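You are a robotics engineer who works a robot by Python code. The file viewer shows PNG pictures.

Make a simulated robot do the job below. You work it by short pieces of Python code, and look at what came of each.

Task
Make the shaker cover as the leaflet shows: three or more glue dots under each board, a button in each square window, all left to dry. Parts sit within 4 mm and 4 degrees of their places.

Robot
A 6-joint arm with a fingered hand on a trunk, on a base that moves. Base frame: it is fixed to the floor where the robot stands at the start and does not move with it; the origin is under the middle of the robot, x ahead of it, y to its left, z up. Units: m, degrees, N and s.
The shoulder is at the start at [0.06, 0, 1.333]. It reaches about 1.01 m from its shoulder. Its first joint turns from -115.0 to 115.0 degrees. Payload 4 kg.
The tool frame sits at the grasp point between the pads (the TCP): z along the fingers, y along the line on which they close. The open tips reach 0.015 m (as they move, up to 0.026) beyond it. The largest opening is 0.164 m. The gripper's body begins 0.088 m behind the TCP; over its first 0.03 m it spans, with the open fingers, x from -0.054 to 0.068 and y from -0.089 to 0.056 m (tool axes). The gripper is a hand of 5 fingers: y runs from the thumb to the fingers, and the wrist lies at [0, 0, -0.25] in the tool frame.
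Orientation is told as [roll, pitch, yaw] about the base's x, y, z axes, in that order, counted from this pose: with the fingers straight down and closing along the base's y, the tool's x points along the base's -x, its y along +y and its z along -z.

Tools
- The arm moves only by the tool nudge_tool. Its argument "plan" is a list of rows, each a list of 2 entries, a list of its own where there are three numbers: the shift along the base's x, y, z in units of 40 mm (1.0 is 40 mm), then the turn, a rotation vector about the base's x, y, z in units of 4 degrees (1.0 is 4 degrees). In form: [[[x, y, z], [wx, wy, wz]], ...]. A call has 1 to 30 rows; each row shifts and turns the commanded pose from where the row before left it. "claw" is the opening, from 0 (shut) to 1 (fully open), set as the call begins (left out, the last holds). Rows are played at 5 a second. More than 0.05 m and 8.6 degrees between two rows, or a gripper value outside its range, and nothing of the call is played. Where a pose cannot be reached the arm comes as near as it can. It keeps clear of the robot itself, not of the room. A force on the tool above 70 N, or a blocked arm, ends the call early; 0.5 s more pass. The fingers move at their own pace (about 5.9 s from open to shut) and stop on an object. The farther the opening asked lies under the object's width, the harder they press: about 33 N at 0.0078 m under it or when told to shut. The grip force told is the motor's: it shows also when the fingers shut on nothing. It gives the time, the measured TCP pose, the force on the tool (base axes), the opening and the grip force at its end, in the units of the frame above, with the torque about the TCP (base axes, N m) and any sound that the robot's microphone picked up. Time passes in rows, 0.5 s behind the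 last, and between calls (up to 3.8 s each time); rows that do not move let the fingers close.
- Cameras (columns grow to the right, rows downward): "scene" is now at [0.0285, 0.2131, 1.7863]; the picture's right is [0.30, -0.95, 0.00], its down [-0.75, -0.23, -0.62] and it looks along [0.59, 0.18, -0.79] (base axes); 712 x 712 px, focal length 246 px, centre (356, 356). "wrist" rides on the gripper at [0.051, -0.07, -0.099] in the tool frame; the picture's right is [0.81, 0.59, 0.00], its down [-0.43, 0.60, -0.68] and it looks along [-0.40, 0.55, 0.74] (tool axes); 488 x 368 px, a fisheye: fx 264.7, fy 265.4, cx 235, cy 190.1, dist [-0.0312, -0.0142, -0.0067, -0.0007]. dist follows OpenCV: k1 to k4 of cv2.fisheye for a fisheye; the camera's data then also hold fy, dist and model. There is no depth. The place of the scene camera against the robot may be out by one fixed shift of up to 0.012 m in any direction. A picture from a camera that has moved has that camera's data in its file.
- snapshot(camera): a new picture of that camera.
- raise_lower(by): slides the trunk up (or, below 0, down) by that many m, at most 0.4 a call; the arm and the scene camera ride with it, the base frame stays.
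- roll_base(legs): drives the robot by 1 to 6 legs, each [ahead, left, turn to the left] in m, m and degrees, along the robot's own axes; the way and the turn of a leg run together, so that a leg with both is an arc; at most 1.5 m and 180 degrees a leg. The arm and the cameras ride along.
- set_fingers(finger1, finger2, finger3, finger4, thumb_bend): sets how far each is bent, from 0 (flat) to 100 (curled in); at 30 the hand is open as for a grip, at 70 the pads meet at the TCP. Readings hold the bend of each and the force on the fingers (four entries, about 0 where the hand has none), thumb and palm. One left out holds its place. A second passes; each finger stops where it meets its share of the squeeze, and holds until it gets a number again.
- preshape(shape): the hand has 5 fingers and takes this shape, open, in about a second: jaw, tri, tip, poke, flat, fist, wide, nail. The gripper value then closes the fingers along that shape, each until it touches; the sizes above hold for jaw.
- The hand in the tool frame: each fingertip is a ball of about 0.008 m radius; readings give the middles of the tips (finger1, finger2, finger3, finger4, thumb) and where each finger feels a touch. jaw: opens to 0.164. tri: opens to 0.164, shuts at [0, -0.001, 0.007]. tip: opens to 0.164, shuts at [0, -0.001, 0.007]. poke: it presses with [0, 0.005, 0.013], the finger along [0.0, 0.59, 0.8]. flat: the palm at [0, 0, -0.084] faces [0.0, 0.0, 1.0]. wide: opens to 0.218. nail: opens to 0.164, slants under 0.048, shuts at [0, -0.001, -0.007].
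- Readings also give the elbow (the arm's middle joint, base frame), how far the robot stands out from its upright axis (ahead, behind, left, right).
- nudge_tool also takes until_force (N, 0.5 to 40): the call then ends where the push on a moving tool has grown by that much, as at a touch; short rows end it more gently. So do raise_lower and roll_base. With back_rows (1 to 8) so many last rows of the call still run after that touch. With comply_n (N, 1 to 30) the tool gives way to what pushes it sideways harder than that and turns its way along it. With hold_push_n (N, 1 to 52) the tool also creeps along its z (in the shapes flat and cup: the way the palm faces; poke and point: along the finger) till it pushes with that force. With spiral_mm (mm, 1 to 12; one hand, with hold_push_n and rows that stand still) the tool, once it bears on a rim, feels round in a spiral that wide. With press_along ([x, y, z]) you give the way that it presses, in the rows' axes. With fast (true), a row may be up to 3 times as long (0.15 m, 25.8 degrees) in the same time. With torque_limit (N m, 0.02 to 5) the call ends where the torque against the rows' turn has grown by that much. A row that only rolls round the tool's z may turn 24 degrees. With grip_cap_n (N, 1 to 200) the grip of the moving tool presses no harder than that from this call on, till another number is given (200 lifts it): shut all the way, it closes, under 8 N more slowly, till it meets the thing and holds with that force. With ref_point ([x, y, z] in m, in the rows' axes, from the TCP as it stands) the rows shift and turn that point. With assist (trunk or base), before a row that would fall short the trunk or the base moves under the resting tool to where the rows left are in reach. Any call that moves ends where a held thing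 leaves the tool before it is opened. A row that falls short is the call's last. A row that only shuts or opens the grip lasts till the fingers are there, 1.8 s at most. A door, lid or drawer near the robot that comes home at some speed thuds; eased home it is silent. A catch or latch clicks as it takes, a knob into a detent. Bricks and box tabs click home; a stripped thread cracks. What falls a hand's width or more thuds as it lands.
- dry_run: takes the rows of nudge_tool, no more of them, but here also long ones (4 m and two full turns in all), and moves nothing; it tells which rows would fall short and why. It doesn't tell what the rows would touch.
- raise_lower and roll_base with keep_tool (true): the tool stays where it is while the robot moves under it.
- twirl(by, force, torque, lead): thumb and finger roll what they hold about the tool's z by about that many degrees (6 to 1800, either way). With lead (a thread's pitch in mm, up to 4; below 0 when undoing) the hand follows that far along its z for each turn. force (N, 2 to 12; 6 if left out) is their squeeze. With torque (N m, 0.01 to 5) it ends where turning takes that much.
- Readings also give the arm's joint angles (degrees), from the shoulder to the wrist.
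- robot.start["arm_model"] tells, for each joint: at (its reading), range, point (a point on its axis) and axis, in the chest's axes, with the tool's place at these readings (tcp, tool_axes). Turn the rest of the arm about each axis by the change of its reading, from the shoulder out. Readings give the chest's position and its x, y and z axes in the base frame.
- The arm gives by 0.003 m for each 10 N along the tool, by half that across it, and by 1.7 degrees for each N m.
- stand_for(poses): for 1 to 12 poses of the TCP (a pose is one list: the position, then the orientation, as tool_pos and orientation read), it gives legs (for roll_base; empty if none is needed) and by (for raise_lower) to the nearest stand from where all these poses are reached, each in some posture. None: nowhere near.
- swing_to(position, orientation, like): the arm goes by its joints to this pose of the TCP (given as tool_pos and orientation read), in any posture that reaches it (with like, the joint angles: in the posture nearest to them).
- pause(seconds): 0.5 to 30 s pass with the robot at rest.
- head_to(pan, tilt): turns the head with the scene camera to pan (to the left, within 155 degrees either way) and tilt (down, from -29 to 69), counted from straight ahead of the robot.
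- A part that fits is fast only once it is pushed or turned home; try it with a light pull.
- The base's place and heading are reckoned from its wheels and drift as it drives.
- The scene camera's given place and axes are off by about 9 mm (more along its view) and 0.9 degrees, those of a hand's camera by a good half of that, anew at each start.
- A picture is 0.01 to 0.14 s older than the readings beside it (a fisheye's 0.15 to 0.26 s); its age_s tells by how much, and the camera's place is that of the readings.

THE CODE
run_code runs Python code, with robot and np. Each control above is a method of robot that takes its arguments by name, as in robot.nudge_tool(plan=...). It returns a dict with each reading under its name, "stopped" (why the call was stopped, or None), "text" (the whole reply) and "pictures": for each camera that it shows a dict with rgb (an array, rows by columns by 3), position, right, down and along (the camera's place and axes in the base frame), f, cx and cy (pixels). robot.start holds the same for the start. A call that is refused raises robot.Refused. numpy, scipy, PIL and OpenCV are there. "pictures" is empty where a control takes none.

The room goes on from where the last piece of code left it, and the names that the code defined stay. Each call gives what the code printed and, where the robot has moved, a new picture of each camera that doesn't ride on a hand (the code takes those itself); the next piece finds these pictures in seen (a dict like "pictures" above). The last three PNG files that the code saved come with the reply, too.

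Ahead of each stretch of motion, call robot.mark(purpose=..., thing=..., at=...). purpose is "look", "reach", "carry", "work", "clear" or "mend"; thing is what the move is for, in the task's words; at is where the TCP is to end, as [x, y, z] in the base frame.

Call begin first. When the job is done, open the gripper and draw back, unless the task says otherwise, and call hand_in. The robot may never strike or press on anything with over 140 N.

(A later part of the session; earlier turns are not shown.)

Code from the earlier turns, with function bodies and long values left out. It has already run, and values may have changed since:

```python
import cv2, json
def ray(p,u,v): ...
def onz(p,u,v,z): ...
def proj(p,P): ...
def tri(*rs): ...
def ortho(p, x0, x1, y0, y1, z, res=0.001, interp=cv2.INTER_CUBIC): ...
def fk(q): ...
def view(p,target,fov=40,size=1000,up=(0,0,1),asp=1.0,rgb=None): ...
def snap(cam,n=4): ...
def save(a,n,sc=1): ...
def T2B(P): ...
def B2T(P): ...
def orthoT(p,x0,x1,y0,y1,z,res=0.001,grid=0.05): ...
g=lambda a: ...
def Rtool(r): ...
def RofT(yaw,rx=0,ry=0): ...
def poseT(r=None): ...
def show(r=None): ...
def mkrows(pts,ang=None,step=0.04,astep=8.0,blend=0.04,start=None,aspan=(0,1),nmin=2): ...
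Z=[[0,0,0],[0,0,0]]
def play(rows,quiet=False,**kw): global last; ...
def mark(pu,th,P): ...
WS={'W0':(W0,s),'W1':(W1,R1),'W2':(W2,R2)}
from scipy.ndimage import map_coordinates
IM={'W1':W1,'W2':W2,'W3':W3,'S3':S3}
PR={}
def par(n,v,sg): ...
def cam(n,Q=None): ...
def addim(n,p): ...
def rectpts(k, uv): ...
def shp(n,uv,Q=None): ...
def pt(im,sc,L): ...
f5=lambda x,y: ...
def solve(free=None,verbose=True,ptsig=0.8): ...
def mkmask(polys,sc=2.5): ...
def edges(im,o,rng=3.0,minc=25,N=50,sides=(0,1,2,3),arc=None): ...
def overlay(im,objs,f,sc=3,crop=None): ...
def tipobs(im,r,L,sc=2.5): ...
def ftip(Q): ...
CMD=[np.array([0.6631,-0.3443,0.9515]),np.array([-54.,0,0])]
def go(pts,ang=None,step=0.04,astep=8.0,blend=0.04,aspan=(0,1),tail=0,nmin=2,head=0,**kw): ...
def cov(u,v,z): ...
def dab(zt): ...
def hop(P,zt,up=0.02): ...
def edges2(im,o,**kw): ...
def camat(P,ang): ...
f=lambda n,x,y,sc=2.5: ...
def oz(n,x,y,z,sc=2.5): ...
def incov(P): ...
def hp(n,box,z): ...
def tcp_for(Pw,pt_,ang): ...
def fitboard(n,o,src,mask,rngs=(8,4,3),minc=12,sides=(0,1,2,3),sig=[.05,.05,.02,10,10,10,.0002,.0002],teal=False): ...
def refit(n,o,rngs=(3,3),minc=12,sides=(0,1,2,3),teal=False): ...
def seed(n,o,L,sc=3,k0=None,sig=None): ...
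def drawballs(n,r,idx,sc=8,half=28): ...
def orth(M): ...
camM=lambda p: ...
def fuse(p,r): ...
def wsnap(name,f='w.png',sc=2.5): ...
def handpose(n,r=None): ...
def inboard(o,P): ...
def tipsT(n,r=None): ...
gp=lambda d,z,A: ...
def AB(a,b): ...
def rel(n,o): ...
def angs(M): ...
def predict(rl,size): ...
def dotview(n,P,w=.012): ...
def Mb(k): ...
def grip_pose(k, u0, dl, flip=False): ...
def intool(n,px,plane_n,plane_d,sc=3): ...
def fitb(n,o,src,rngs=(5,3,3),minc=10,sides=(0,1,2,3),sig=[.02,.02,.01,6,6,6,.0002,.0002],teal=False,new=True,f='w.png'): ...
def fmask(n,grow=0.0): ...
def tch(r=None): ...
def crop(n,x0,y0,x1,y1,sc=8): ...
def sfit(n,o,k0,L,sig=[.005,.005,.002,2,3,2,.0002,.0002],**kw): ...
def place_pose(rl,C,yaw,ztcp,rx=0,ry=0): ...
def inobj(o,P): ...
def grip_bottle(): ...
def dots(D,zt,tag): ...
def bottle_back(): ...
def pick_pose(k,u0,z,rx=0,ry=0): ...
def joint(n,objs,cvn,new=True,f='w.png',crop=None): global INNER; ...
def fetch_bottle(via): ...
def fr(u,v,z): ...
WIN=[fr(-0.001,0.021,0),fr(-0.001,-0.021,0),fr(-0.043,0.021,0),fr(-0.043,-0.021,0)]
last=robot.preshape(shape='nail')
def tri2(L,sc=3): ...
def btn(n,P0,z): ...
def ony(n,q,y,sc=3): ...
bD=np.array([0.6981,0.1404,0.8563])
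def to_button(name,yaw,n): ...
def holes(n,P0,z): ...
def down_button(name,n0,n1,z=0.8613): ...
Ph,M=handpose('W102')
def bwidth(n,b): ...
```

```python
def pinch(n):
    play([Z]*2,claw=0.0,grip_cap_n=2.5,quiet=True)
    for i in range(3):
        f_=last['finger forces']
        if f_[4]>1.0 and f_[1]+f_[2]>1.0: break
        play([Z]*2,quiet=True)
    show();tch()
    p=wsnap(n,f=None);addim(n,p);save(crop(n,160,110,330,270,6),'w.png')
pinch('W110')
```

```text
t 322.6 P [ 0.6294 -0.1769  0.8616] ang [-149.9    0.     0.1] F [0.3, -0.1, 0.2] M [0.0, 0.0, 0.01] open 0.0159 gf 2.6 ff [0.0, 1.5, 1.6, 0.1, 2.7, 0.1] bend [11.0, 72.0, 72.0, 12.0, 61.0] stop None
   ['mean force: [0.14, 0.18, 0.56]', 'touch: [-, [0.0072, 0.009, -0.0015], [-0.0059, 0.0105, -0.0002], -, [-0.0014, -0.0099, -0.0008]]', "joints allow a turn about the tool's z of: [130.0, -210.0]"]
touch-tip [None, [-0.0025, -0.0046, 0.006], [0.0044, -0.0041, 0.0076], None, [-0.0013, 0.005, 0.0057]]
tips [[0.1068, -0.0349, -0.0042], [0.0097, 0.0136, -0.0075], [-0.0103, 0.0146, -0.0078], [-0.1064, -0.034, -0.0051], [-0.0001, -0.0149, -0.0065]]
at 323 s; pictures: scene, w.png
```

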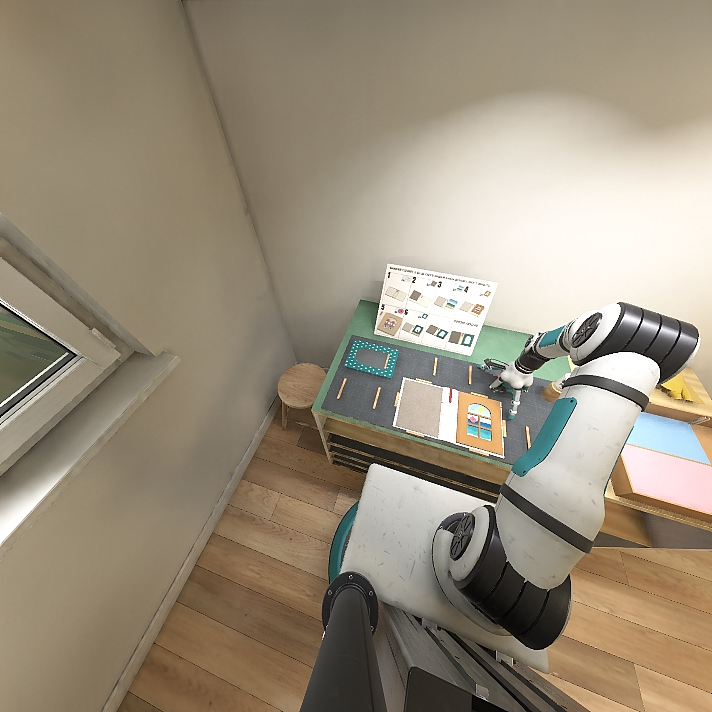

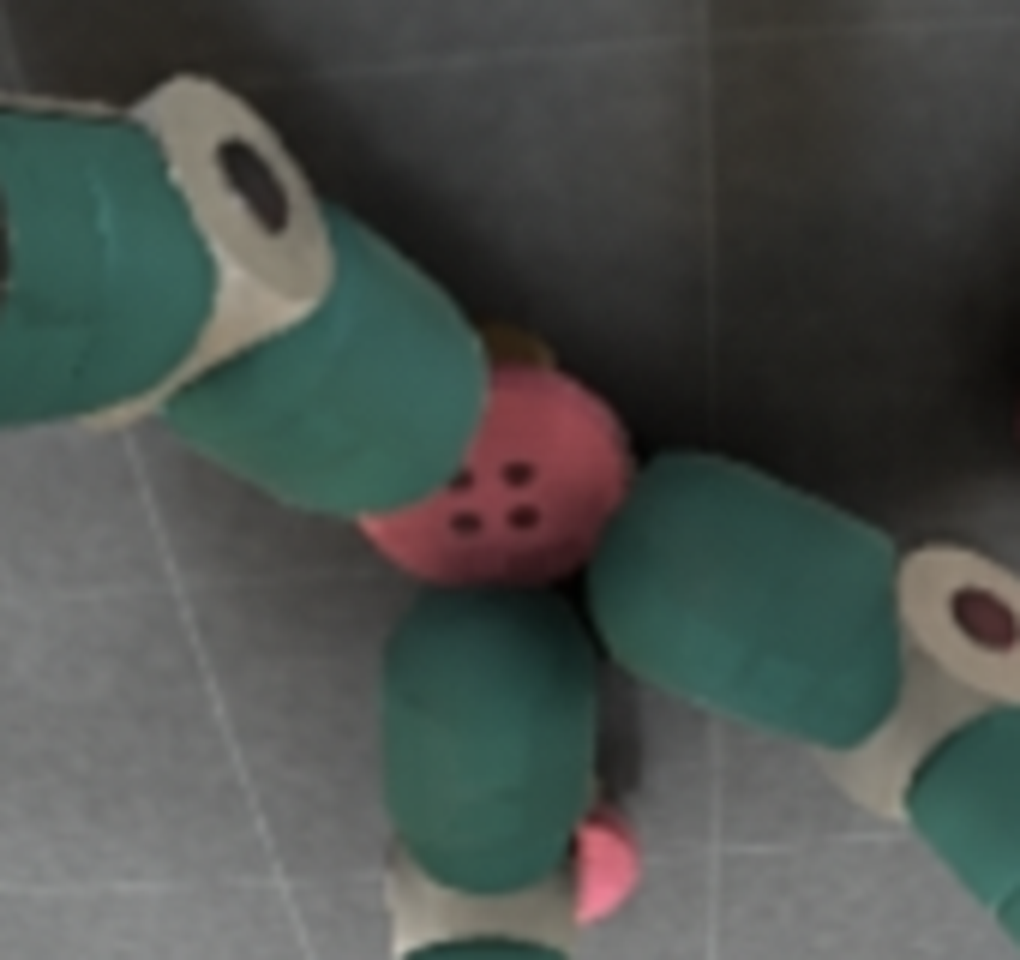

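```python
def carry_button(w,n,yaw=None):
    a=CMD[1].copy() if yaw is None else [yaw,0,0]
    PW=tcp_for(w,[0.0008,0.001,0],a);PW[2]=0.8735
    mark('carry','button',[PW[0],PW[1],0.865]);c=CMD[0].copy()
    up=c+[0,0,0.016];rows=mkrows([up],None,0.008,start=CMD)
    rows=[[[0,0,0.15],[0,0,0]],[[0,0,0.25],[0,0,0]]]+mkrows([[c[0],c[1],0.895],[PW[0],PW[1],0.893],PW],a,0.035,8,0.018,start=[up,CMD[1]],aspan=(0.1,0.9))+[Z]
    r=play(rows);CMD[:]=[PW,np.array(a,float)]
    if r['stopped']: CMD[:]=list(poseT())
    tch();p=wsnap(n,f=None);addim(n,p);save(crop(n,120,80,370,290,4),'w.png')
    Ph,M=handpose(n);print('err',((Ph+M@[0.0008,0.001,0])-w)[:2].round(4))
carry_button(WIN[2],'W111')
```

```text
t 325.4 P [ 0.4315 -0.078   0.8729] ang [-149.9   -0.1    0.1] F [0.3, -0.3, 0.4] M [-0.05, 0.02, 0.0] open 0.0163 gf 2.7 ff [0.0, 1.4, 1.5, 0.0, 2.6, 0.1] bend [15.0, 72.0, 72.0, 15.0, 61.0] stop None
   ['touch: [-, [0.007, 0.0085, 0.0], [-0.007, 0.0101, -0.0007], -, [-0.0011, -0.0102, -0.0026]]', "joints allow a turn about the tool's z of: [120.0, -220.0]"]
touch-tip [None, [-0.0034, -0.005, 0.0069], [0.0033, -0.0045, 0.0071], None, [-0.0013, 0.0053, 0.0051]]
tips [[0.1027, -0.0331, -0.0022], [0.0104, 0.0135, -0.0069], [-0.0103, 0.0146, -0.0078], [-0.103, -0.0335, -0.0046], [0.0002, -0.0155, -0.0077]]
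err [-0.0007 -0.0005]
at 325 s; pictures: scene, w.png
```

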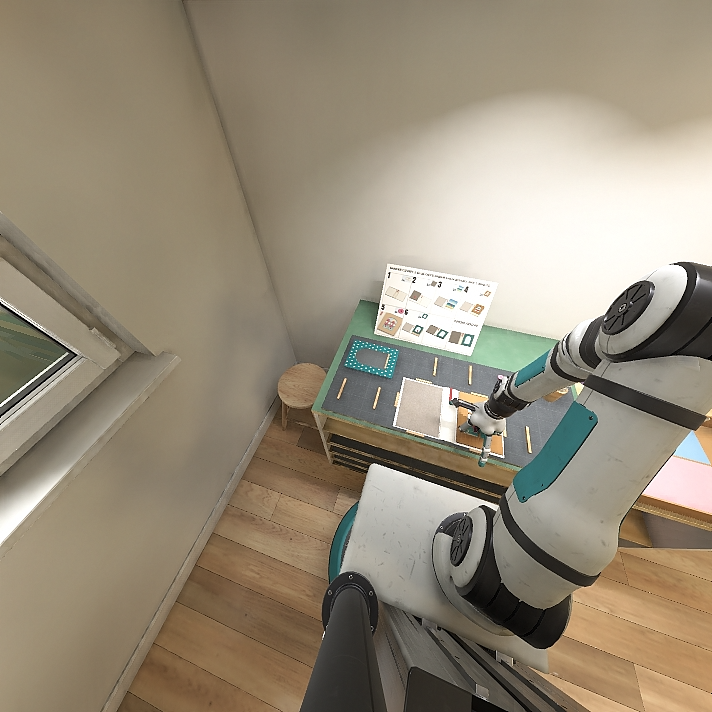

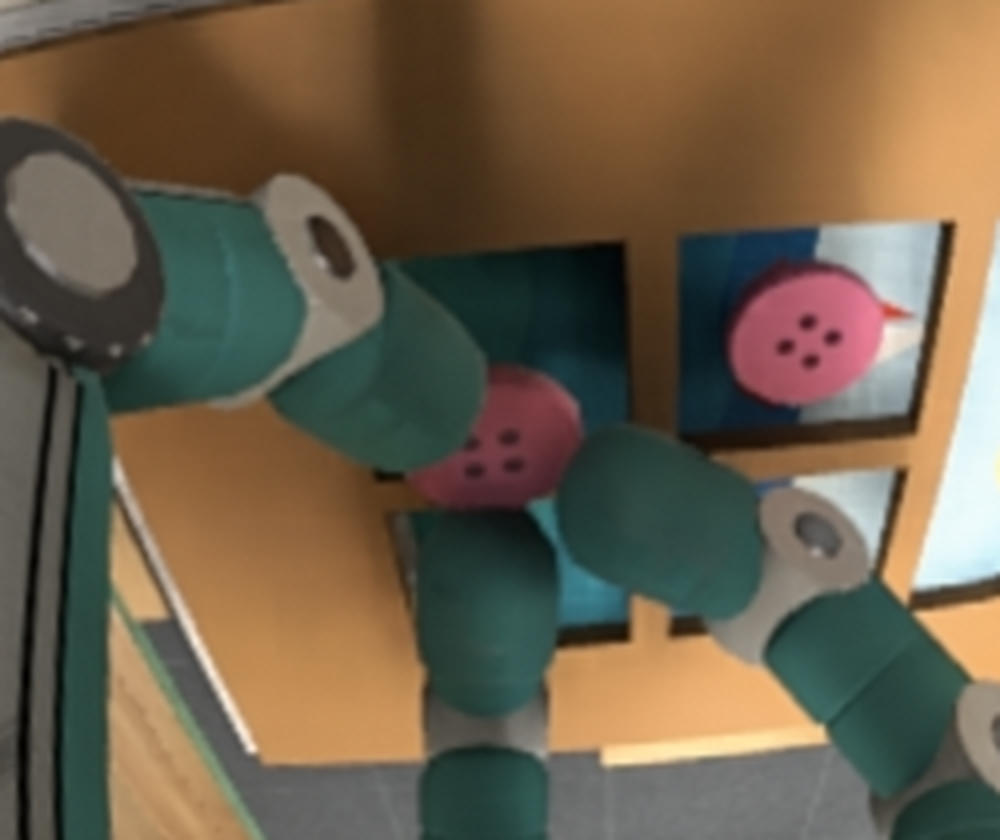

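```python
def drop_button(w,n,z=0.8655,d=(0,0)):
    r=go([[CMD[0][0]+d[0],CMD[0][1]+d[1],z]],step=0.004,grip_cap_n=1.8)
    if r['stopped']: CMD[:]=list(poseT())
    mark('clear','button',[CMD[0][0],CMD[0][1],0.89])
    play([Z],claw=0.2)
    p=wsnap(n,f=None);addim(n,p);save(crop(n,120,80,370,290,3),'d.png');h=holes(n,w,0.860);e=(h-w)[:2];print('off centre',e.round(4))
    return np.abs(e).max()<0.005
if drop_button(WIN[2],'W112',d=(0.0005,0.0003)):
    xC=to_button('bC',-150,'W113');down_button('bC','W113','W114')
```

```text
t 326.3 P [ 0.4327 -0.078   0.8646] ang [-149.9   -0.1    0.1] F [-0.6, -0.2, -0.6] M [0.0, 0.04, 0.01] open 0.0152 gf 1.7 ff [0.0, 0.9, 1.3, 0.0, 1.9, 0.0] bend [12.0, 72.0, 72.0, 13.0, 61.0] stop None
   ['touch: [-, [0.0069, 0.009, 0.0011], [-0.0071, 0.0093, -0.0001], -, [0.0001, -0.0099, -0.0014]]', "joints allow a turn about the tool's z of: [120.0, -220.0]"]
t 327.5 P [ 0.4325 -0.0781  0.8648] ang [-149.9   -0.1    0.1] F [0.1, -0.3, 0.9] M [0.0, -0.01, 0.02] open 0.0316 gf 0.0 ff [0.0, 0.0, 0.1, 0.1, 0.0, 0.1] bend [0.0, 68.0, 67.0, 0.0, 56.0] stop None
   ['mean force: [0.11, -0.15, 0.01]', "joints allow a turn about the tool's z of: [120.0, -220.0]"]
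off centre [0.0003 0.0005]
t 329.9 P [ 0.6836 -0.174   0.8767] ang [-149.9   -0.     0.2] F [-0.4, 0.7, 0.1] M [0.01, 0.01, 0.03] open 0.0331 gf 0.1 ff [0.0, 0.1, 0.0, 0.0, 0.0, 0.0] bend [0.0, 68.0, 67.0, 0.0, 56.0] stop None
   ["joints allow a turn about the tool's z of: [120.0, -210.0]"]
[ 0.68484378 -0.17056145  0.00981114] [ 0.68315622 -0.17328026  0.86421227  0.01093506] [[ 0.7631 -0.0869  0.8871]
 [ 0.706  -0.1844  0.885 ]
 [ 0.6823 -0.1987  0.8862]
 [ 0.5694 -0.1995  0.889 ]
 [ 0.6712 -0.1534  0.8844]]
[ 0.685  -0.1709  0.8643] [ 0.6841 -0.1711  0.8613]
t 331.1 P [ 0.6859 -0.1722  0.8622] ang [-149.9    0.     0.1] F [0.0, 0.4, 0.3] M [-0.02, 0.0, 0.0] open 0.0331 gf 0.1 ff [0.0, 0.1, 0.1, 0.0, 0.1, 0.0] bend [0.0, 68.0, 67.0, 0.0, 56.0] stop None
   ["joints allow a turn about the tool's z of: [120.0, -210.0]"]
button in tool [-0.0003  0.0008 -0.003 ] [ 0.6853 -0.1734  0.8643]
at 331 s; pictures: scene, d.png, w.png
```

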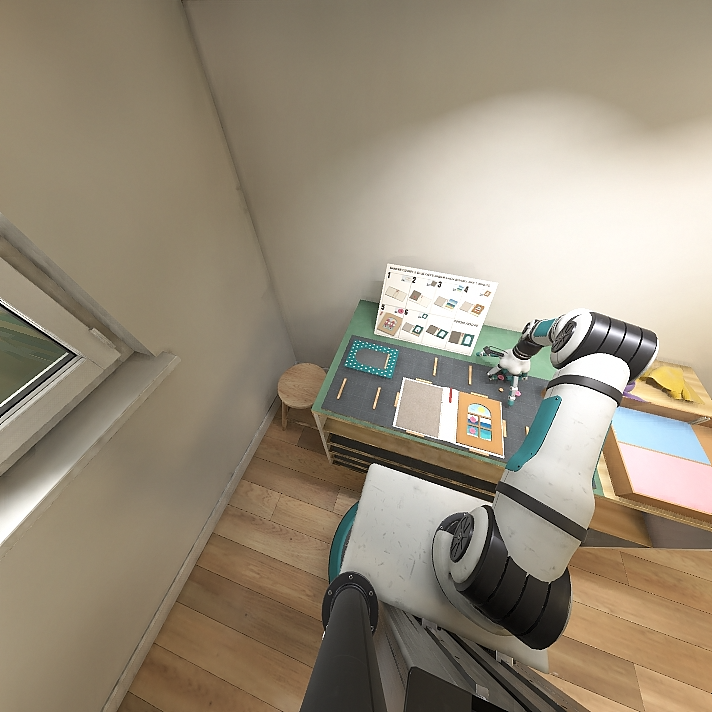

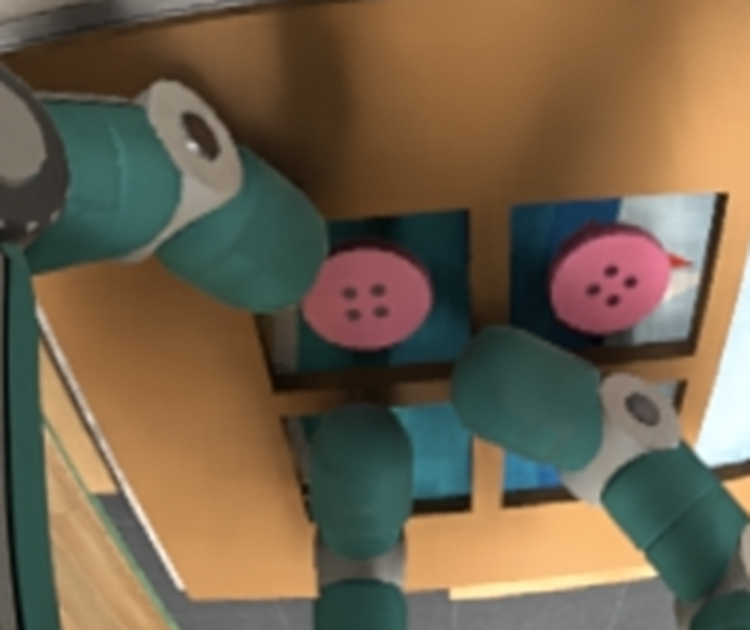

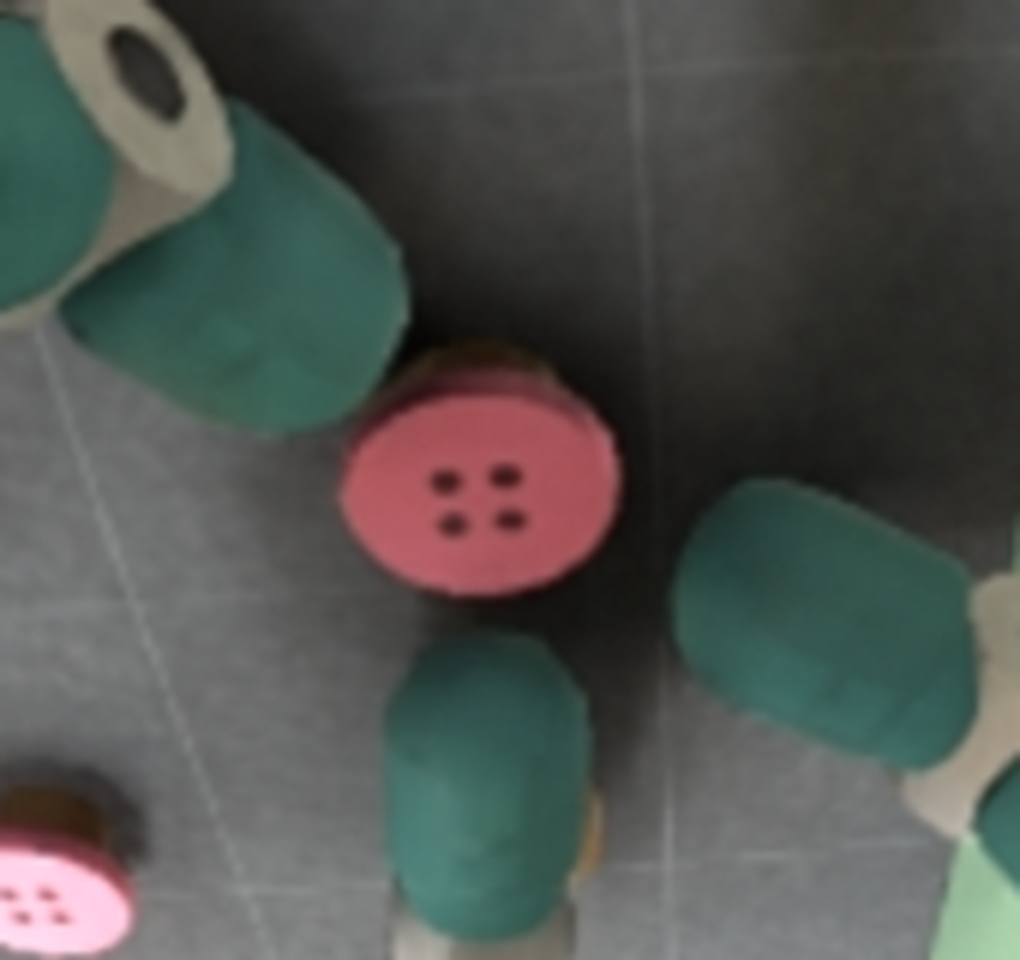

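```python
import inspect
mark('reach','button',list(CMD[0]))
pinch('W115')
b=holes('W115',PR['bC'],0.8643);Ph,M=handpose('W115');print('button in tool',(M.T@(b-Ph)).round(4),b.round(4))
```

```text
t 332.8 P [ 0.6857 -0.1723  0.8614] ang [-149.9    0.     0.1] F [0.0, 0.7, 2.4] M [-0.02, -0.01, -0.05] open 0.0147 gf 2.2 ff [0.1, 1.3, 3.4, 0.0, 4.0, 0.0] bend [13.0, 72.0, 71.0, 13.0, 60.0] stop None
   ['mean force: [-0.18, 0.29, 1.21]', 'touch: [-, [0.0042, 0.008, 0.0004], [-0.0076, 0.0099, -0.0001], -, [-0.0026, -0.0112, -0.0004]]', "joints allow a turn about the tool's z of: [120.0, -210.0]"]
touch-tip [None, [-0.0039, -0.0045, 0.0076], [0.0026, -0.0037, 0.0064], None, [-0.0021, 0.0054, 0.0067]]
tips [[0.1038, -0.0331, -0.0057], [0.0081, 0.0125, -0.0072], [-0.0102, 0.0136, -0.0065], [-0.106, -0.0338, -0.0055], [-0.0005, -0.0166, -0.0071]]
button in tool [-0.0013 -0.0042 -0.0026] [ 0.6819 -0.17    0.8643]
at 333 s; pictures: scene, w.png
```

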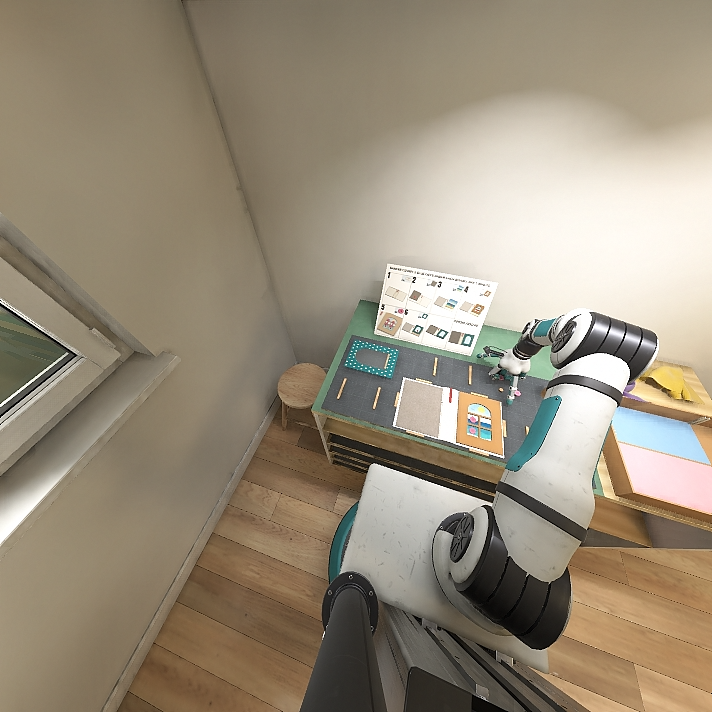

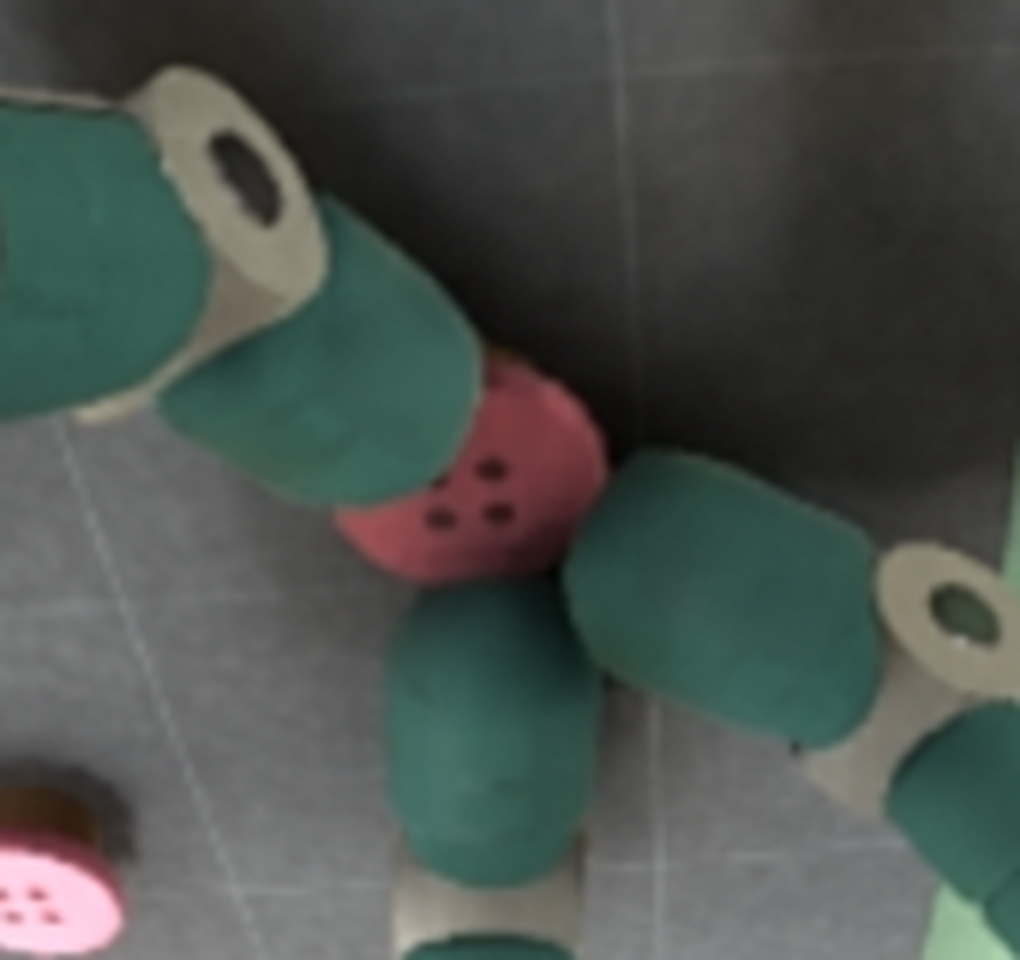

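```python
for n in ['W%d'%i for i in range(100,116)]:
    if n in WS:
        r=WS[n][1]
        print(n, poseT(r)[0].round(4), r.get('opening'), r['finger forces'], r.get('touch'))
print(last.keys())
ims=[crop(n,160,110,330,270,3) for n in ['W108','W109','W110','W114','W115'] if n in WS]
save(np.hstack([np.asarray(i) for i in ims]),'c.png')
```

```text
W100 [ 0.5063 -0.1196  0.9534] 0.1634 [0.1, 0.0, 0.0, 0.0, 0.0, 0.1] None
W101 [0.6977 0.1414 0.8825] 0.0337 [0.0, 0.1, 0.0, 0.0, 0.1, 0.0] None
W102 [0.698  0.1392 0.8526] 0.0334 [0.0, 1.4, 0.0, 0.0, 0.3, 0.0] [None, [0.0141, 0.0181, 0.0], None, None, None]
W103 [0.6985 0.1395 0.8546] 0.0166 [2.7, 3.1, 2.3, 2.0, 4.4, 0.0] [[0.1039, -0.034, 0.0029], [0.0074, 0.008, -0.0022], [-0.004, 0.0081, -0.0018], [-0.1052, -0.034, 0.0032], [0.0001, -0.0112, -0.0023]]
W104 [0.6971 0.1406 0.8894] 0.0166 [0.0, 2.8, 2.4, 0.0, 4.5, 0.0] [None, [0.0065, 0.0081, -0.0015], [-0.0049, 0.0085, -0.0012], None, [0.0004, -0.0108, -0.0015]]
W105 [ 0.4752 -0.0785  0.8755] 0.0162 [0.0, 2.2, 1.7, 0.0, 3.7, 0.1] [None, [0.008, 0.0083, -0.0004], [-0.005, 0.0087, -0.0004], None, [0.0005, -0.0111, -0.002]]
W106 [ 0.4735 -0.0787  0.8724] 0.017 [0.0, 1.2, 0.3, 0.0, 1.5, 0.1] [None, [0.0073, 0.0084, -0.0002], [-0.0049, 0.0087, -0.0004], None, [-0.0003, -0.0113, -0.0019]]
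W107 [ 0.4738 -0.0794  0.8647] 0.0324 [0.1, 0.0, 0.1, 0.0, 0.0, 0.0] None
W108 [ 0.6275 -0.1733  0.8737] 0.0326 [0.0, 0.0, 0.0, 0.0, 0.0, 0.0] None
W109 [ 0.6296 -0.177   0.8612] 0.0326 [0.0, 0.0, 0.0, 0.0, 0.0, 0.0] None
W110 [ 0.6294 -0.1769  0.8616] 0.0159 [0.0, 1.5, 1.6, 0.1, 2.7, 0.1] [None, [0.0072, 0.009, -0.0015], [-0.0059, 0.0105, -0.0002], None, [-0.0014, -0.0099, -0.0008]]
W111 [ 0.4315 -0.078   0.8729] 0.0163 [0.0, 1.4, 1.5, 0.0, 2.6, 0.1] [None, [0.007, 0.0085, 0.0], [-0.007, 0.0101, -0.0007], None, [-0.0011, -0.0102, -0.0026]]
W112 [ 0.4325 -0.0781  0.8648] 0.0316 [0.0, 0.0, 0.1, 0.1, 0.0, 0.1] None
W113 [ 0.6836 -0.174   0.8767] 0.0331 [0.0, 0.1, 0.0, 0.0, 0.0, 0.0] None
W114 [ 0.6859 -0.1722  0.8622] 0.0331 [0.0, 0.1, 0.1, 0.0, 0.1, 0.0] None
W115 [ 0.6857 -0.1723  0.8614] 0.0147 [0.1, 1.3, 3.4, 0.0, 4.0, 0.0] [None, [0.0042, 0.008, 0.0004], [-0.0076, 0.0099, -0.0001], None, [-0.0026, -0.0112, -0.0004]]
dict_keys(['stopped', 'text', 'clock', 'tool_pos', 'orientation', 'wrist_force', 'mean force', 'wrist_torque', 'opening', 'gripper_force', 'shape', 'bend', 'finger forces', 'fingertips', 'touch', 'joint angles', 'elbow', "joints allow a turn about the tool's z of", 'trunk travel left (down, up)', 'robot x, y, heading', 'stands out', 'chest position', 'chest axes', 'head pan, tilt', 'pictures'])
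at 333 s; pictures: none, as the robot has not moved
```

View /tmp/c.png

```text
The path /tmp/c.png does not exist. Please provide a valid path.
```

```python
def tcentre(r):
    t=np.array([r['touch'][i][:2] for i in (1,2,4)])
    A=2*(t[1:]-t[0]);b=(t[1:]**2).sum(1)-(t[0]**2).sum()
    c=np.linalg.solve(A,b);return c,np.linalg.norm(t[0]-c)
for n in ['W104','W105','W110','W111','W115']:
    print(n,tcentre(WS[n][1]))
ims=[np.asarray(crop(n,160,110,330,270,3)) for n in ['W109','W110','W114','W115']]
save(np.vstack([np.hstack(ims[:2]),np.hstack(ims[2:])]),'c2.png')
```

```text
W104 (array([ 0.00049487, -0.00039623]), np.float64(0.010404204907061947))
W105 (array([ 0.00123129, -0.00023297]), np.float64(0.010891604137592716))
W110 (array([-0.00034868,  0.00102823]), np.float64(0.010978686932177564))
W111 (array([-0.00096614,  0.00084629]), np.float64(0.01104710600995586))
W115 (array([-0.00317221, -0.00019318]), np.float64(0.01102168659243321))
at 333 s; pictures: c2.png
```

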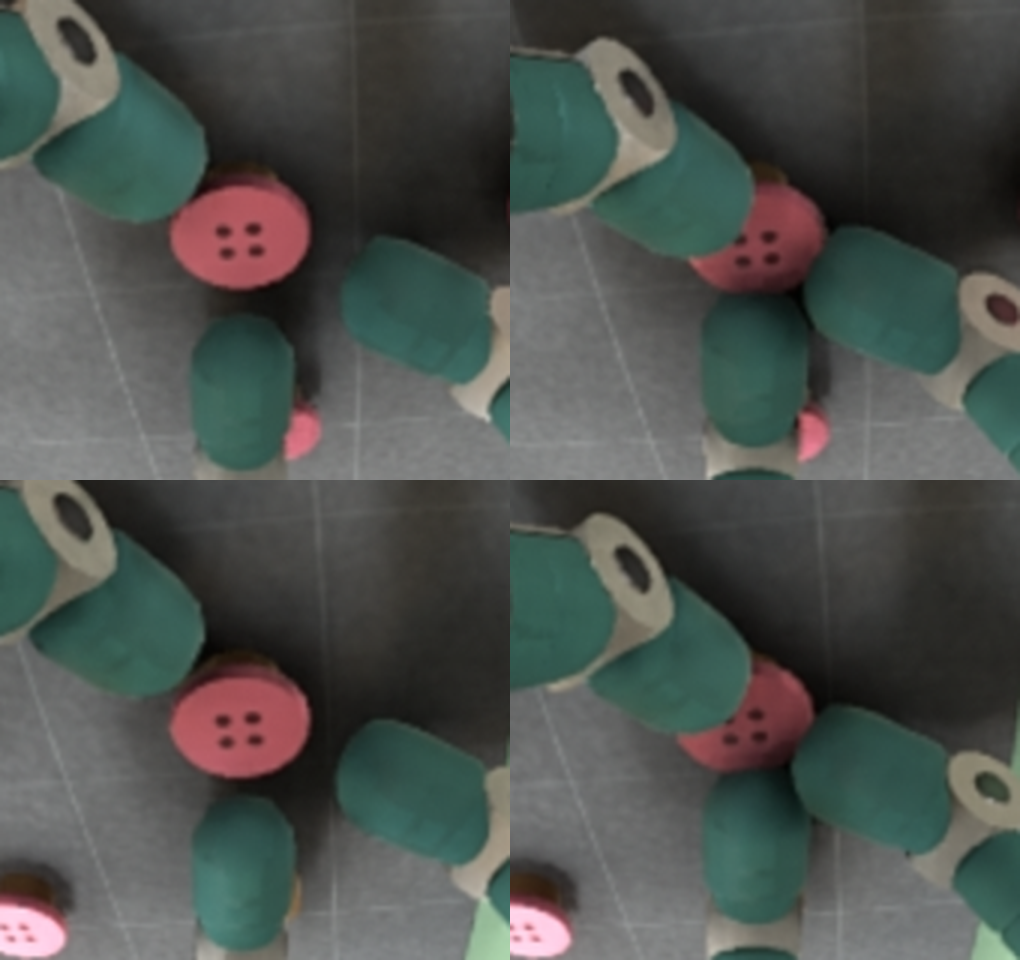

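```python
def carry_button(w,n,yaw=None):
    a=CMD[1].copy() if yaw is None else [yaw,0,0]
    off=np.r_[tcentre(last)[0]+[0.001,0.0003],0]
    PW=tcp_for(w,off,a);PW[2]=0.8735
    mark('carry','button',[PW[0],PW[1],0.865]);c=CMD[0].copy()
    up=c+[0,0,0.016]
    rows=[[[0,0,0.15],[0,0,0]],[[0,0,0.25],[0,0,0]]]+mkrows([[c[0],c[1],0.895],[PW[0],PW[1],0.893],PW],a,0.035,8,0.018,start=[up,CMD[1]],aspan=(0.1,0.9))+[Z]
    r=play(rows);CMD[:]=[PW,np.array(a,float)]
    if r['stopped']: CMD[:]=list(poseT())
    p=wsnap(n,f=None);addim(n,p);save(crop(n,120,80,370,290,4),'w.png')
    try:
        tch();off=np.r_[tcentre(last)[0]+[0.001,0.0003],0]
    except Exception as e: print('touch?',e)
    Ph,M=handpose(n);e=((Ph+M@off)-w)[:2];print('off',off.round(4),'err',e.round(4));return e
print(np.round(WIN,4))
e=carry_button(WIN[3],'W116')
```

```text
[[ 0.4751 -0.0783  0.    ]
 [ 0.4756 -0.1203  0.    ]
 [ 0.4331 -0.0789  0.    ]
 [ 0.4337 -0.1209  0.    ]]
t 335.8 P [ 0.4338 -0.1208  0.8729] ang [-149.9   -0.1    0.1] F [0.4, -0.5, -0.2] M [-0.02, 0.0, 0.0] open 0.0145 gf 2.1 ff [0.0, 1.5, 1.7, 0.0, 2.8, 0.0] bend [14.0, 72.0, 71.0, 14.0, 60.0] stop None
   ['touch: [-, [0.0041, 0.0082, -0.0002], [-0.007, 0.0085, 0.0006], -, [-0.001, -0.0104, 0.0011]]', "joints allow a turn about the tool's z of: [130.0, -210.0]"]
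touch-tip [None, [-0.004, -0.0043, 0.007], [0.0023, -0.0056, 0.0081], None, [-0.0005, 0.0062, 0.0082]]
tips [[0.1041, -0.0345, -0.0028], [0.0081, 0.0125, -0.0072], [-0.0093, 0.0141, -0.0075], [-0.1038, -0.0336, -0.0046], [-0.0005, -0.0166, -0.0071]]
off [-0.0007  0.0001  0.    ] err [-0.0007 -0.001 ]
at 336 s; pictures: scene, w.png
```

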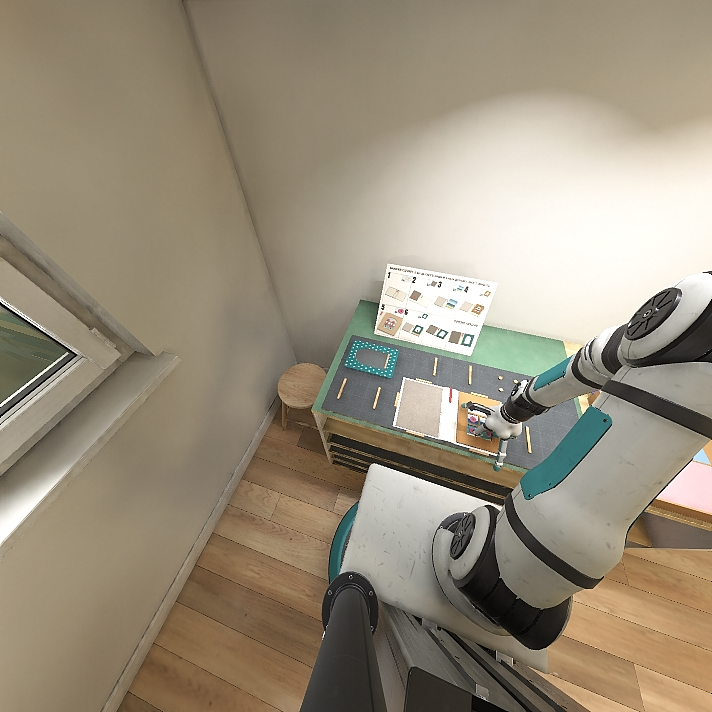

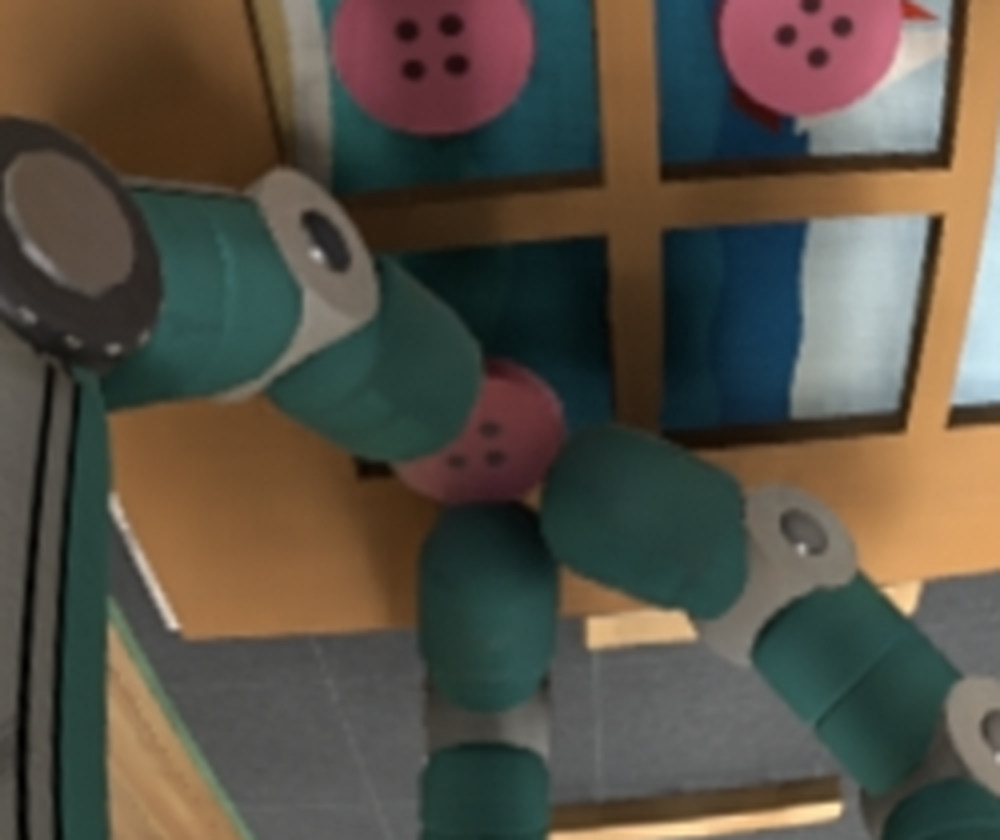

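```python
ok=drop_button(WIN[3],'W117',d=(0.0005,0.0007))
print(ok)
# where would the spare fingers be at the last button?
for yaw in (-150,-160,-170):
    a=[yaw,0,0];b=PR['bA'];P=tcp_for([b[0],b[1],0],[0.0009,0.0003,0],a)
    o=P-tcp_for(P,[0.105,-0.034,0],a);o2=P-tcp_for(P,[-0.105,-0.034,0],a);oc=P-tcp_for(P,[0.051,-0.07,0],a)
    print(yaw,(P+o).round(3),(P+o2).round(3),(P+oc).round(3))
print({k:np.round(v,4) for k,v in PR.items()})
```

```text
, -3.6599,  0.0015,  0.1948,  0.1447]), 'eW43': array([0., 0., 0., 0., 0., 0.]), 'g27': array([ 0.5186, -0.3371,  0.8606, -1.3703, -3.8201,  0.0003,  0.1948,  0.1447]), 'eW44': array([0., 0., 0., 0., 0., 0.]), 'g28': array([ 0.5198, -0.3369,  0.8598, -1.0734, -3.8067,  0.0715,  0.1948,  0.1447]), 'eW45': array([0., 0., 0., 0., 0., 0.]), 'g29': array([ 0.52  , -0.3364,  0.8625, -1.8093,  0.0843,  4.3948,  0.1948,  0.1447]), 'eW46': array([0., 0., 0., 0., 0., 0.]), 'g30': array([ 0.5197, -0.3392,  0.8626, -1.7018,  0.1669,  4.4523,  0.1948,  0.1447]), 'eW47': array([0., 0., 0., 0., 0., 0.]), 'g31': array([ 0.5264, -0.3862,  0.8621,  0.3261,  1.2453,  5.7843,  0.1948,  0.1447]), 'eW48': array([0., 0., 0., 0., 0., 0.]), 'g32': array([ 0.522 , -0.3831,  0.8626,  2.5189, -0.5599,  4.0251,  0.1948,  0.1447]), 'eW49': array([0., 0., 0., 0., 0., 0.]), 'eW50': array([0., 0., 0., 0., 0., 0.]), 'eW51': array([0., 0., 0., 0., 0., 0.]), 'eW52': array([0., 0., 0., 0., 0., 0.]), 'eW54': array([0., 0., 0., 0., 0., 0.]), 'g33': array([ 0.5213, -0.3834,  0.8621,  2.5379, -0.0725,  4.2444,  0.1948,  0.1447]), 'eW55': array([0., 0., 0., 0., 0., 0.]), 'g34': array([ 0.5232, -0.3836,  0.8621,  2.2613, -0.1954,  4.4436,  0.1948,  0.1447]), 'eW56': array([0., 0., 0., 0., 0., 0.]), 'g35': array([ 0.515 , -0.3844,  0.8672,  2.5679,  0.0108, -1.5532,  0.1947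,  0.1448]), 'eW57': array([0., 0., 0., 0., 0., 0.]), 'g36': array([ 0.5201, -0.3816,  0.8619,  1.9647, -0.3275,  4.3375,  0.1948,  0.1447]), 'eW58': array([0., 0., 0., 0., 0., 0.]), 'g37': array([ 0.5172, -0.3763,  0.8613,  3.5169, -2.7881,  1.7031,  0.1948,  0.1447]), 'eW59': array([0., 0., 0., 0., 0., 0.]), 'eW53': array([0., 0., 0., 0., 0., 0.]), 'eW60': array([0., 0., 0., 0., 0., 0.]), 'g38': array([ 0.5202, -0.377 ,  0.8623,  2.7803, -0.2339,  4.2257,  0.1948,  0.1447]), 'eW61': array([0., 0., 0., 0., 0., 0.]), 'g39': array([ 0.5189, -0.3746,  0.8621,  2.6133, -2.1099,  1.8896,  0.1948,  0.1447]), 'eW62': array([0., 0., 0., 0., 0., 0.]), 'g40': array([ 0.4901, -0.3778,  0.8629,  3.2443, -6.8687, -1.2964,  0.1948,  0.1447]), 'eW63': array([0., 0., 0., 0., 0., 0.]), 'g41': array([ 0.4921, -0.3745,  0.8629,  2.2614, -5.2589, -0.2826,  0.1948,  0.1447]), 'eW64': array([0., 0., 0., 0., 0., 0.]), 'eW65': array([0., 0., 0., 0., 0., 0.]), 'g42': array([ 0.4929, -0.3724,  0.8635,  1.9257, -3.5424,  1.9018,  0.1948,  0.1447]), 'eW66': array([0., 0., 0., 0., 0., 0.]), 'g43': array([ 0.491 , -0.3713,  0.8643,  2.0692, -0.6295,  5.5061,  0.1948,  0.1447]), 'eW67': array([0., 0., 0., 0., 0., 0.]), 'g44': array([ 0.4916, -0.3714,  0.8645,  1.8256, -0.5191,  5.7193,  0.1948,  0.1447]), 'eW68': array([0., 0., 0., 0., 0., 0.]), 'g45': array([ 0.4916, -0.3732,  0.865 ,  1.8381,  0.2975,  3.5721,  0.1948,  0.1447]), 'eW69': array([0., 0., 0., 0., 0., 0.]), 'g46': array([ 0.4917, -0.3732,  0.865 ,  1.836 ,  0.3281,  3.5691,  0.1948,  0.1447]), 'eW70': array([0., 0., 0., 0., 0., 0.]), 'g47': array([ 0.4917, -0.3732,  0.8641,  1.7159,  1.0596,  1.3879,  0.1948,  0.1447]), 'eW71': array([0., 0., 0., 0., 0., 0.]), 'g48': array([ 0.485 , -0.3194,  0.8827,  0.4196,  0.9063, -0.2397,  0.1948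,  0.1447]), 'eW72': array([0., 0., 0., 0., 0., 0.]), 'g49': array([ 0.4724,  0.1048,  0.882 ,  0.5682,  1.7164, -0.4537,  0.1948,  0.1447]), 'eW73': array([0., 0., 0., 0., 0., 0.]), 'g50': array([ 0.4715,  0.1041,  0.8707,  1.3407,  0.6632, -0.8105,  0.1948,  0.1447]), 'eW74': array([0., 0., 0., 0., 0., 0.]), 'g51': array([ 0.4721,  0.1022,  0.8572,  1.6659, -0.1   ,  0.302 ,  0.1947,  0.1448]), 'eW75': array([-0.    ,  0.    ,  0.0012,  0.0342,  0.1353, -0.0084]), 'g52': array([ 0.4704,  0.1023,  0.8571,  1.2944,  0.0055, -0.0042,  0.1947,  0.1444]), 'cv2': array([ 0.4737,  0.0009,  0.8551,  0.9708, -0.0001,  0.0013,  0.206 ,  0.3599]), 'eWp0': array([0., 0., 0., 0., 0., 0.]), 'eWp1': array([0., 0., 0., 0., 0., 0.]), 'eWp2': array([0., 0., 0., 0., 0., 0.]), 'eWp3': array([0., 0., 0., 0., 0., 0.]), 'eW78': array([-0.0005,  0.0002,  0.0002,  0.001 ,  0.068 ,  0.0388]), 'p1': array([ 0.6641,  0.007 ,  0.8626, 90.9421,  0.013 ,  0.0141,  0.1958,  0.146 ]), 'cv3': array([0.4734, 0.0022, 0.8551, 0.9651, 0.0005, 0.0005, 0.2053, 0.3599]), 'eW79': array([0., 0., 0., 0., 0., 0.]), 'p2': array([ 0.6639,  0.0072,  0.8628, 90.9696, -0.0243,  0.0363,  0.1954,  0.1453]), 'eW80': array([0., 0., 0., 0., 0., 0.]), 'p3': array([ 0.664 ,  0.0074,  0.8629, 90.8718,  1.8362, -0.1735,  0.1956,  0.1451]), 'eW81': array([0., 0., 0., 0., 0., 0.]), 'p4': array([ 0.6617,  0.0072,  0.8623, 91.2437, -0.0241,  0.0468,  0.1955,  0.1452]), 'eW82': array([0., 0., 0., 0., 0., 0.]), 'p5': array([ 0.6669,  0.0079,  0.8626, 90.9753,  0.0217, -0.0341,  0.1955,  0.1452]), 'eW83': array([0., 0., 0., 0., 0., 0.]), 'p6': array([ 0.666 ,  0.0079,  0.8627, 90.9002, -0.0204,  0.0141,  0.1955,  0.1451]), 'eW84': array([0., 0., 0., 0., 0., 0.]), 'p7': array([ 0.6687,  0.0071,  0.8653, 90.5276,  1.7382,  0.5367,  0.1953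,  0.1451]), 'eW85': array([0., 0., 0., 0., 0., 0.]), 'p8': array([ 0.6668,  0.0075,  0.8621, 91.0254,  0.2803,  0.4176,  0.1955,  0.1452]), 'eW86': array([0., 0., 0., 0., 0., 0.]), 'p9': array([ 0.6631,  0.0073,  0.8782, 91.0935,  0.2024, -0.0612,  0.1953,  0.1451]), 'eW87': array([0., 0., 0., 0., 0., 0.]), 'p10': array([ 0.4739, -0.0996,  0.8793,  1.1575,  0.2884, -0.2289,  0.1952,  0.1452]), 'eW88': array([0., 0., 0., 0., 0., 0.]), 'p11': array([ 0.4766, -0.0994,  0.87  ,  0.8261, -0.3882,  0.1232,  0.1953,  0.1451]), 'eW89': array([0., 0., 0., 0., 0., 0.]), 'p12': array([ 0.4762, -0.0998,  0.8595,  1.2023, -0.2296, -0.2207,  0.1952,  0.1452]), 'p13': array([ 0.4767, -0.0972,  0.8577,  1.3978, -0.0163,  0.0276,  0.1959,  0.145 ]), 'eW90': array([-0.0001, -0.0001, -0.0012,  0.2905, -0.2296,  0.1015]), 'cv4': array([ 0.4752,  0.0031,  0.8547,  0.955 ,  0.005 , -0.0016,  0.2042,  0.3598]), 'eWo0': array([0., 0., 0., 0., 0., 0.]), 'eWo1': array([0., 0., 0., 0., 0., 0.]), 'eWo2': array([0., 0., 0., 0., 0., 0.]), 'eWo3': array([0., 0., 0., 0., 0., 0.]), 'eW92': array([0., 0., 0., 0., 0., 0.]), 'o1': array([ 0.4404,  0.328 ,  0.8667, 88.67  ,  0.0613, -0.1175,  0.1953,  0.1451]), 'eW93': array([0., 0., 0., 0., 0., 0.]), 'o2': array([ 0.4393,  0.3299,  0.8655, 88.5481, -0.0168, -0.0258,  0.1953,  0.145 ]), 'eW94': array([0., 0., 0., 0., 0., 0.]), 'o3': array([ 0.4368,  0.3303,  0.8661, 88.1968, -0.0484, -0.0677,  0.1953,  0.145 ]), 'eW95': array([0., 0., 0., 0., 0., 0.]), 'o4': array([ 0.4367,  0.3302,  0.8661, 88.2022, -0.0526, -0.0885,  0.1953,  0.145 ]), 'eW96': array([0., 0., 0., 0., 0., 0.]), 'o5': array([ 0.4394,  0.33  ,  0.8661, 88.3566, -0.0433, -0.0961,  0.1953,  0.145 ]), 'eW97': array([0., 0., 0., 0., 0., 0.]), 'o6': array([ 0.4404,  0.3301,  0.8862, 88.6474, -0.2998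,  0.1034,  0.1953,  0.1451]), 'eW98': array([0., 0., 0., 0., 0., 0.]), 'o7': array([ 0.4734, -0.0982,  0.8781,  0.9842,  1.2997,  0.2509,  0.1953,  0.1451]), 'eW99': array([0., 0., 0., 0., 0., 0.]), 'o8': array([ 0.476 , -0.1001,  0.8682,  0.852 ,  1.2509,  0.4748,  0.1953,  0.145 ]), 'o9': array([ 0.4764, -0.0993,  0.861 ,  0.7834, -0.0091,  0.0055,  0.1954,  0.1449]), 'eW100': array([-0.    , -0.    ,  0.    ,  0.2012, -0.0625,  0.0141]), 'cv5': array([0.4737, 0.0017, 0.8552, 0.9585, 0.0005, 0.0007, 0.2056, 0.3599]), 'eW101': array([0., 0., 0., 0., 0., 0.]), 'eW102': array([0., 0., 0., 0., 0., 0.]), 'eW103': array([0., 0., 0., 0., 0., 0.]), 'eW104': array([0., 0., 0., 0., 0., 0.]), 'eW105': array([0., 0., 0., 0., 0., 0.]), 'eW106': array([0., 0., 0., 0., 0., 0.]), 'eW107': array([0., 0., 0., 0., 0., 0.]), 'eW108': array([0., 0., 0., 0., 0., 0.]), 'eW109': array([0., 0., 0., 0., 0., 0.]), 'eW110': array([0., 0., 0., 0., 0., 0.]), 'eW111': array([0., 0., 0., 0., 0., 0.]), 'eW112': array([0., 0., 0., 0., 0., 0.]), 'eW113': array([0., 0., 0., 0., 0., 0.]), 'eW114': array([0., 0., 0., 0., 0., 0.]), 'eW115': array([0., 0., 0., 0., 0., 0.]), 'eW116': array([0., 0., 0., 0., 0., 0.]), 'eW117': array([0., 0., 0., 0., 0., 0.])}
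at 338 s; pictures: scene, d.png
```

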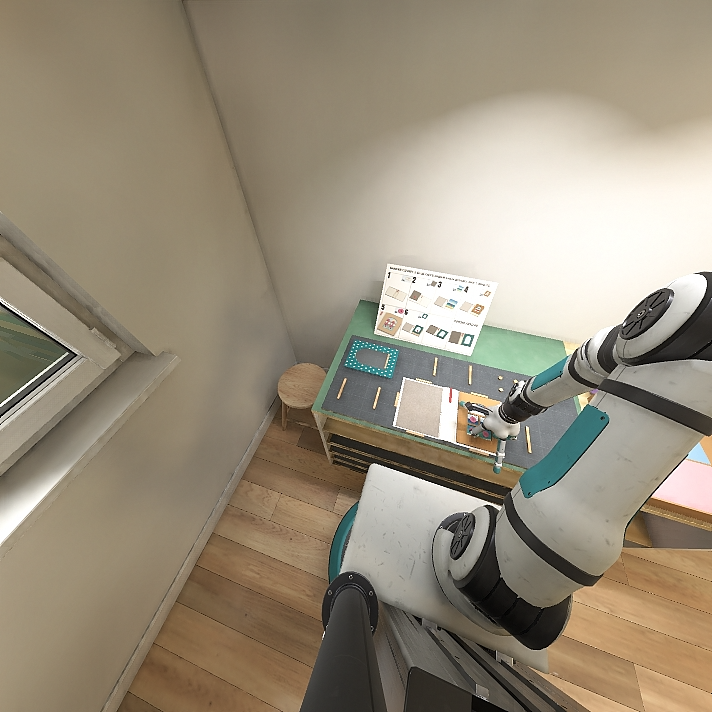

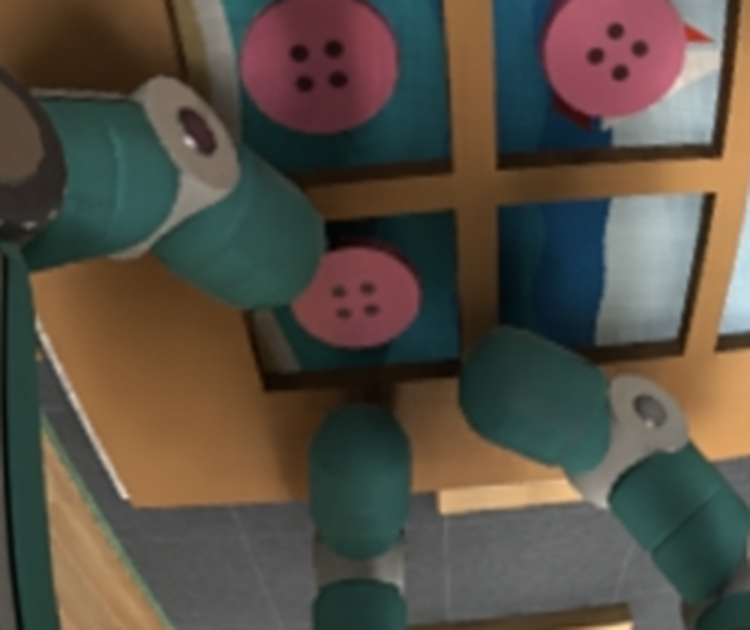

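```python
show();print(ok,holes('W117',WIN[3],0.860)-WIN[3])
for yaw in (-150,-160,-170):
    a=[yaw,0,0];b=PR['bA'];P=tcp_for([b[0],b[1],0],[0.0009,0.0003,0],a)
    o=P-tcp_for(P,[0.105,-0.034,0],a);o2=P-tcp_for(P,[-0.105,-0.034,0],a);oc=P-tcp_for(P,[0.051,-0.07,0],a)
    print(yaw,(P+o).round(3),(P+o2).round(3),(P+oc).round(3))
print([k for k in IM if not k.startswith('W')])
```

```text
t 338.4 P [ 0.4358 -0.1189  0.8658] ang [-149.9    0.     0.1] F [-0.6, 0.0, -0.1] M [0.03, 0.0, 0.01] open 0.0321 gf 0.1 ff [0.1, 0.1, 0.0, 0.0, 0.1, 0.0] bend [0.0, 68.0, 68.0, 0.0, 56.0] stop None
   ['mean force: [-0.03, 0.03, -0.13]', "joints allow a turn about the tool's z of: [130.0, -210.0]"]
True [0.00110231 0.0014484  0.86      ]
-150 [ 0.702 -0.148  0.   ] [ 0.52  -0.253  0.   ] [ 0.637 -0.143  0.   ]
-160 [ 0.715 -0.161  0.   ] [ 0.518 -0.233  0.   ] [ 0.652 -0.146  0.   ]
-170 [ 0.726 -0.177  0.   ] [ 0.519 -0.214  0.   ] [ 0.666 -0.151  0.   ]
['S3', 'S6', 'S7', 'S16', 'S22', 'S25', 'S59', 'S90']
at 338 s; pictures: none, as the robot has not moved
```

```python
o=orthoT(cam('S90'),0.35,0.80,-0.50,0.45,0.858,0.001)
for x,y in [(0.702,-0.148),(0.52,-0.253),(0.715,-0.161),(0.518,-0.233),(0.726,-0.177),(0.519,-0.214)]:
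    cv2.circle(o,(int((0.45-y)/0.001),int((0.80-x)/0.001)),8,(0,255,0),1)
save(o,'o.png',1.4)
```

```text
at 338 s; pictures: o.png
```

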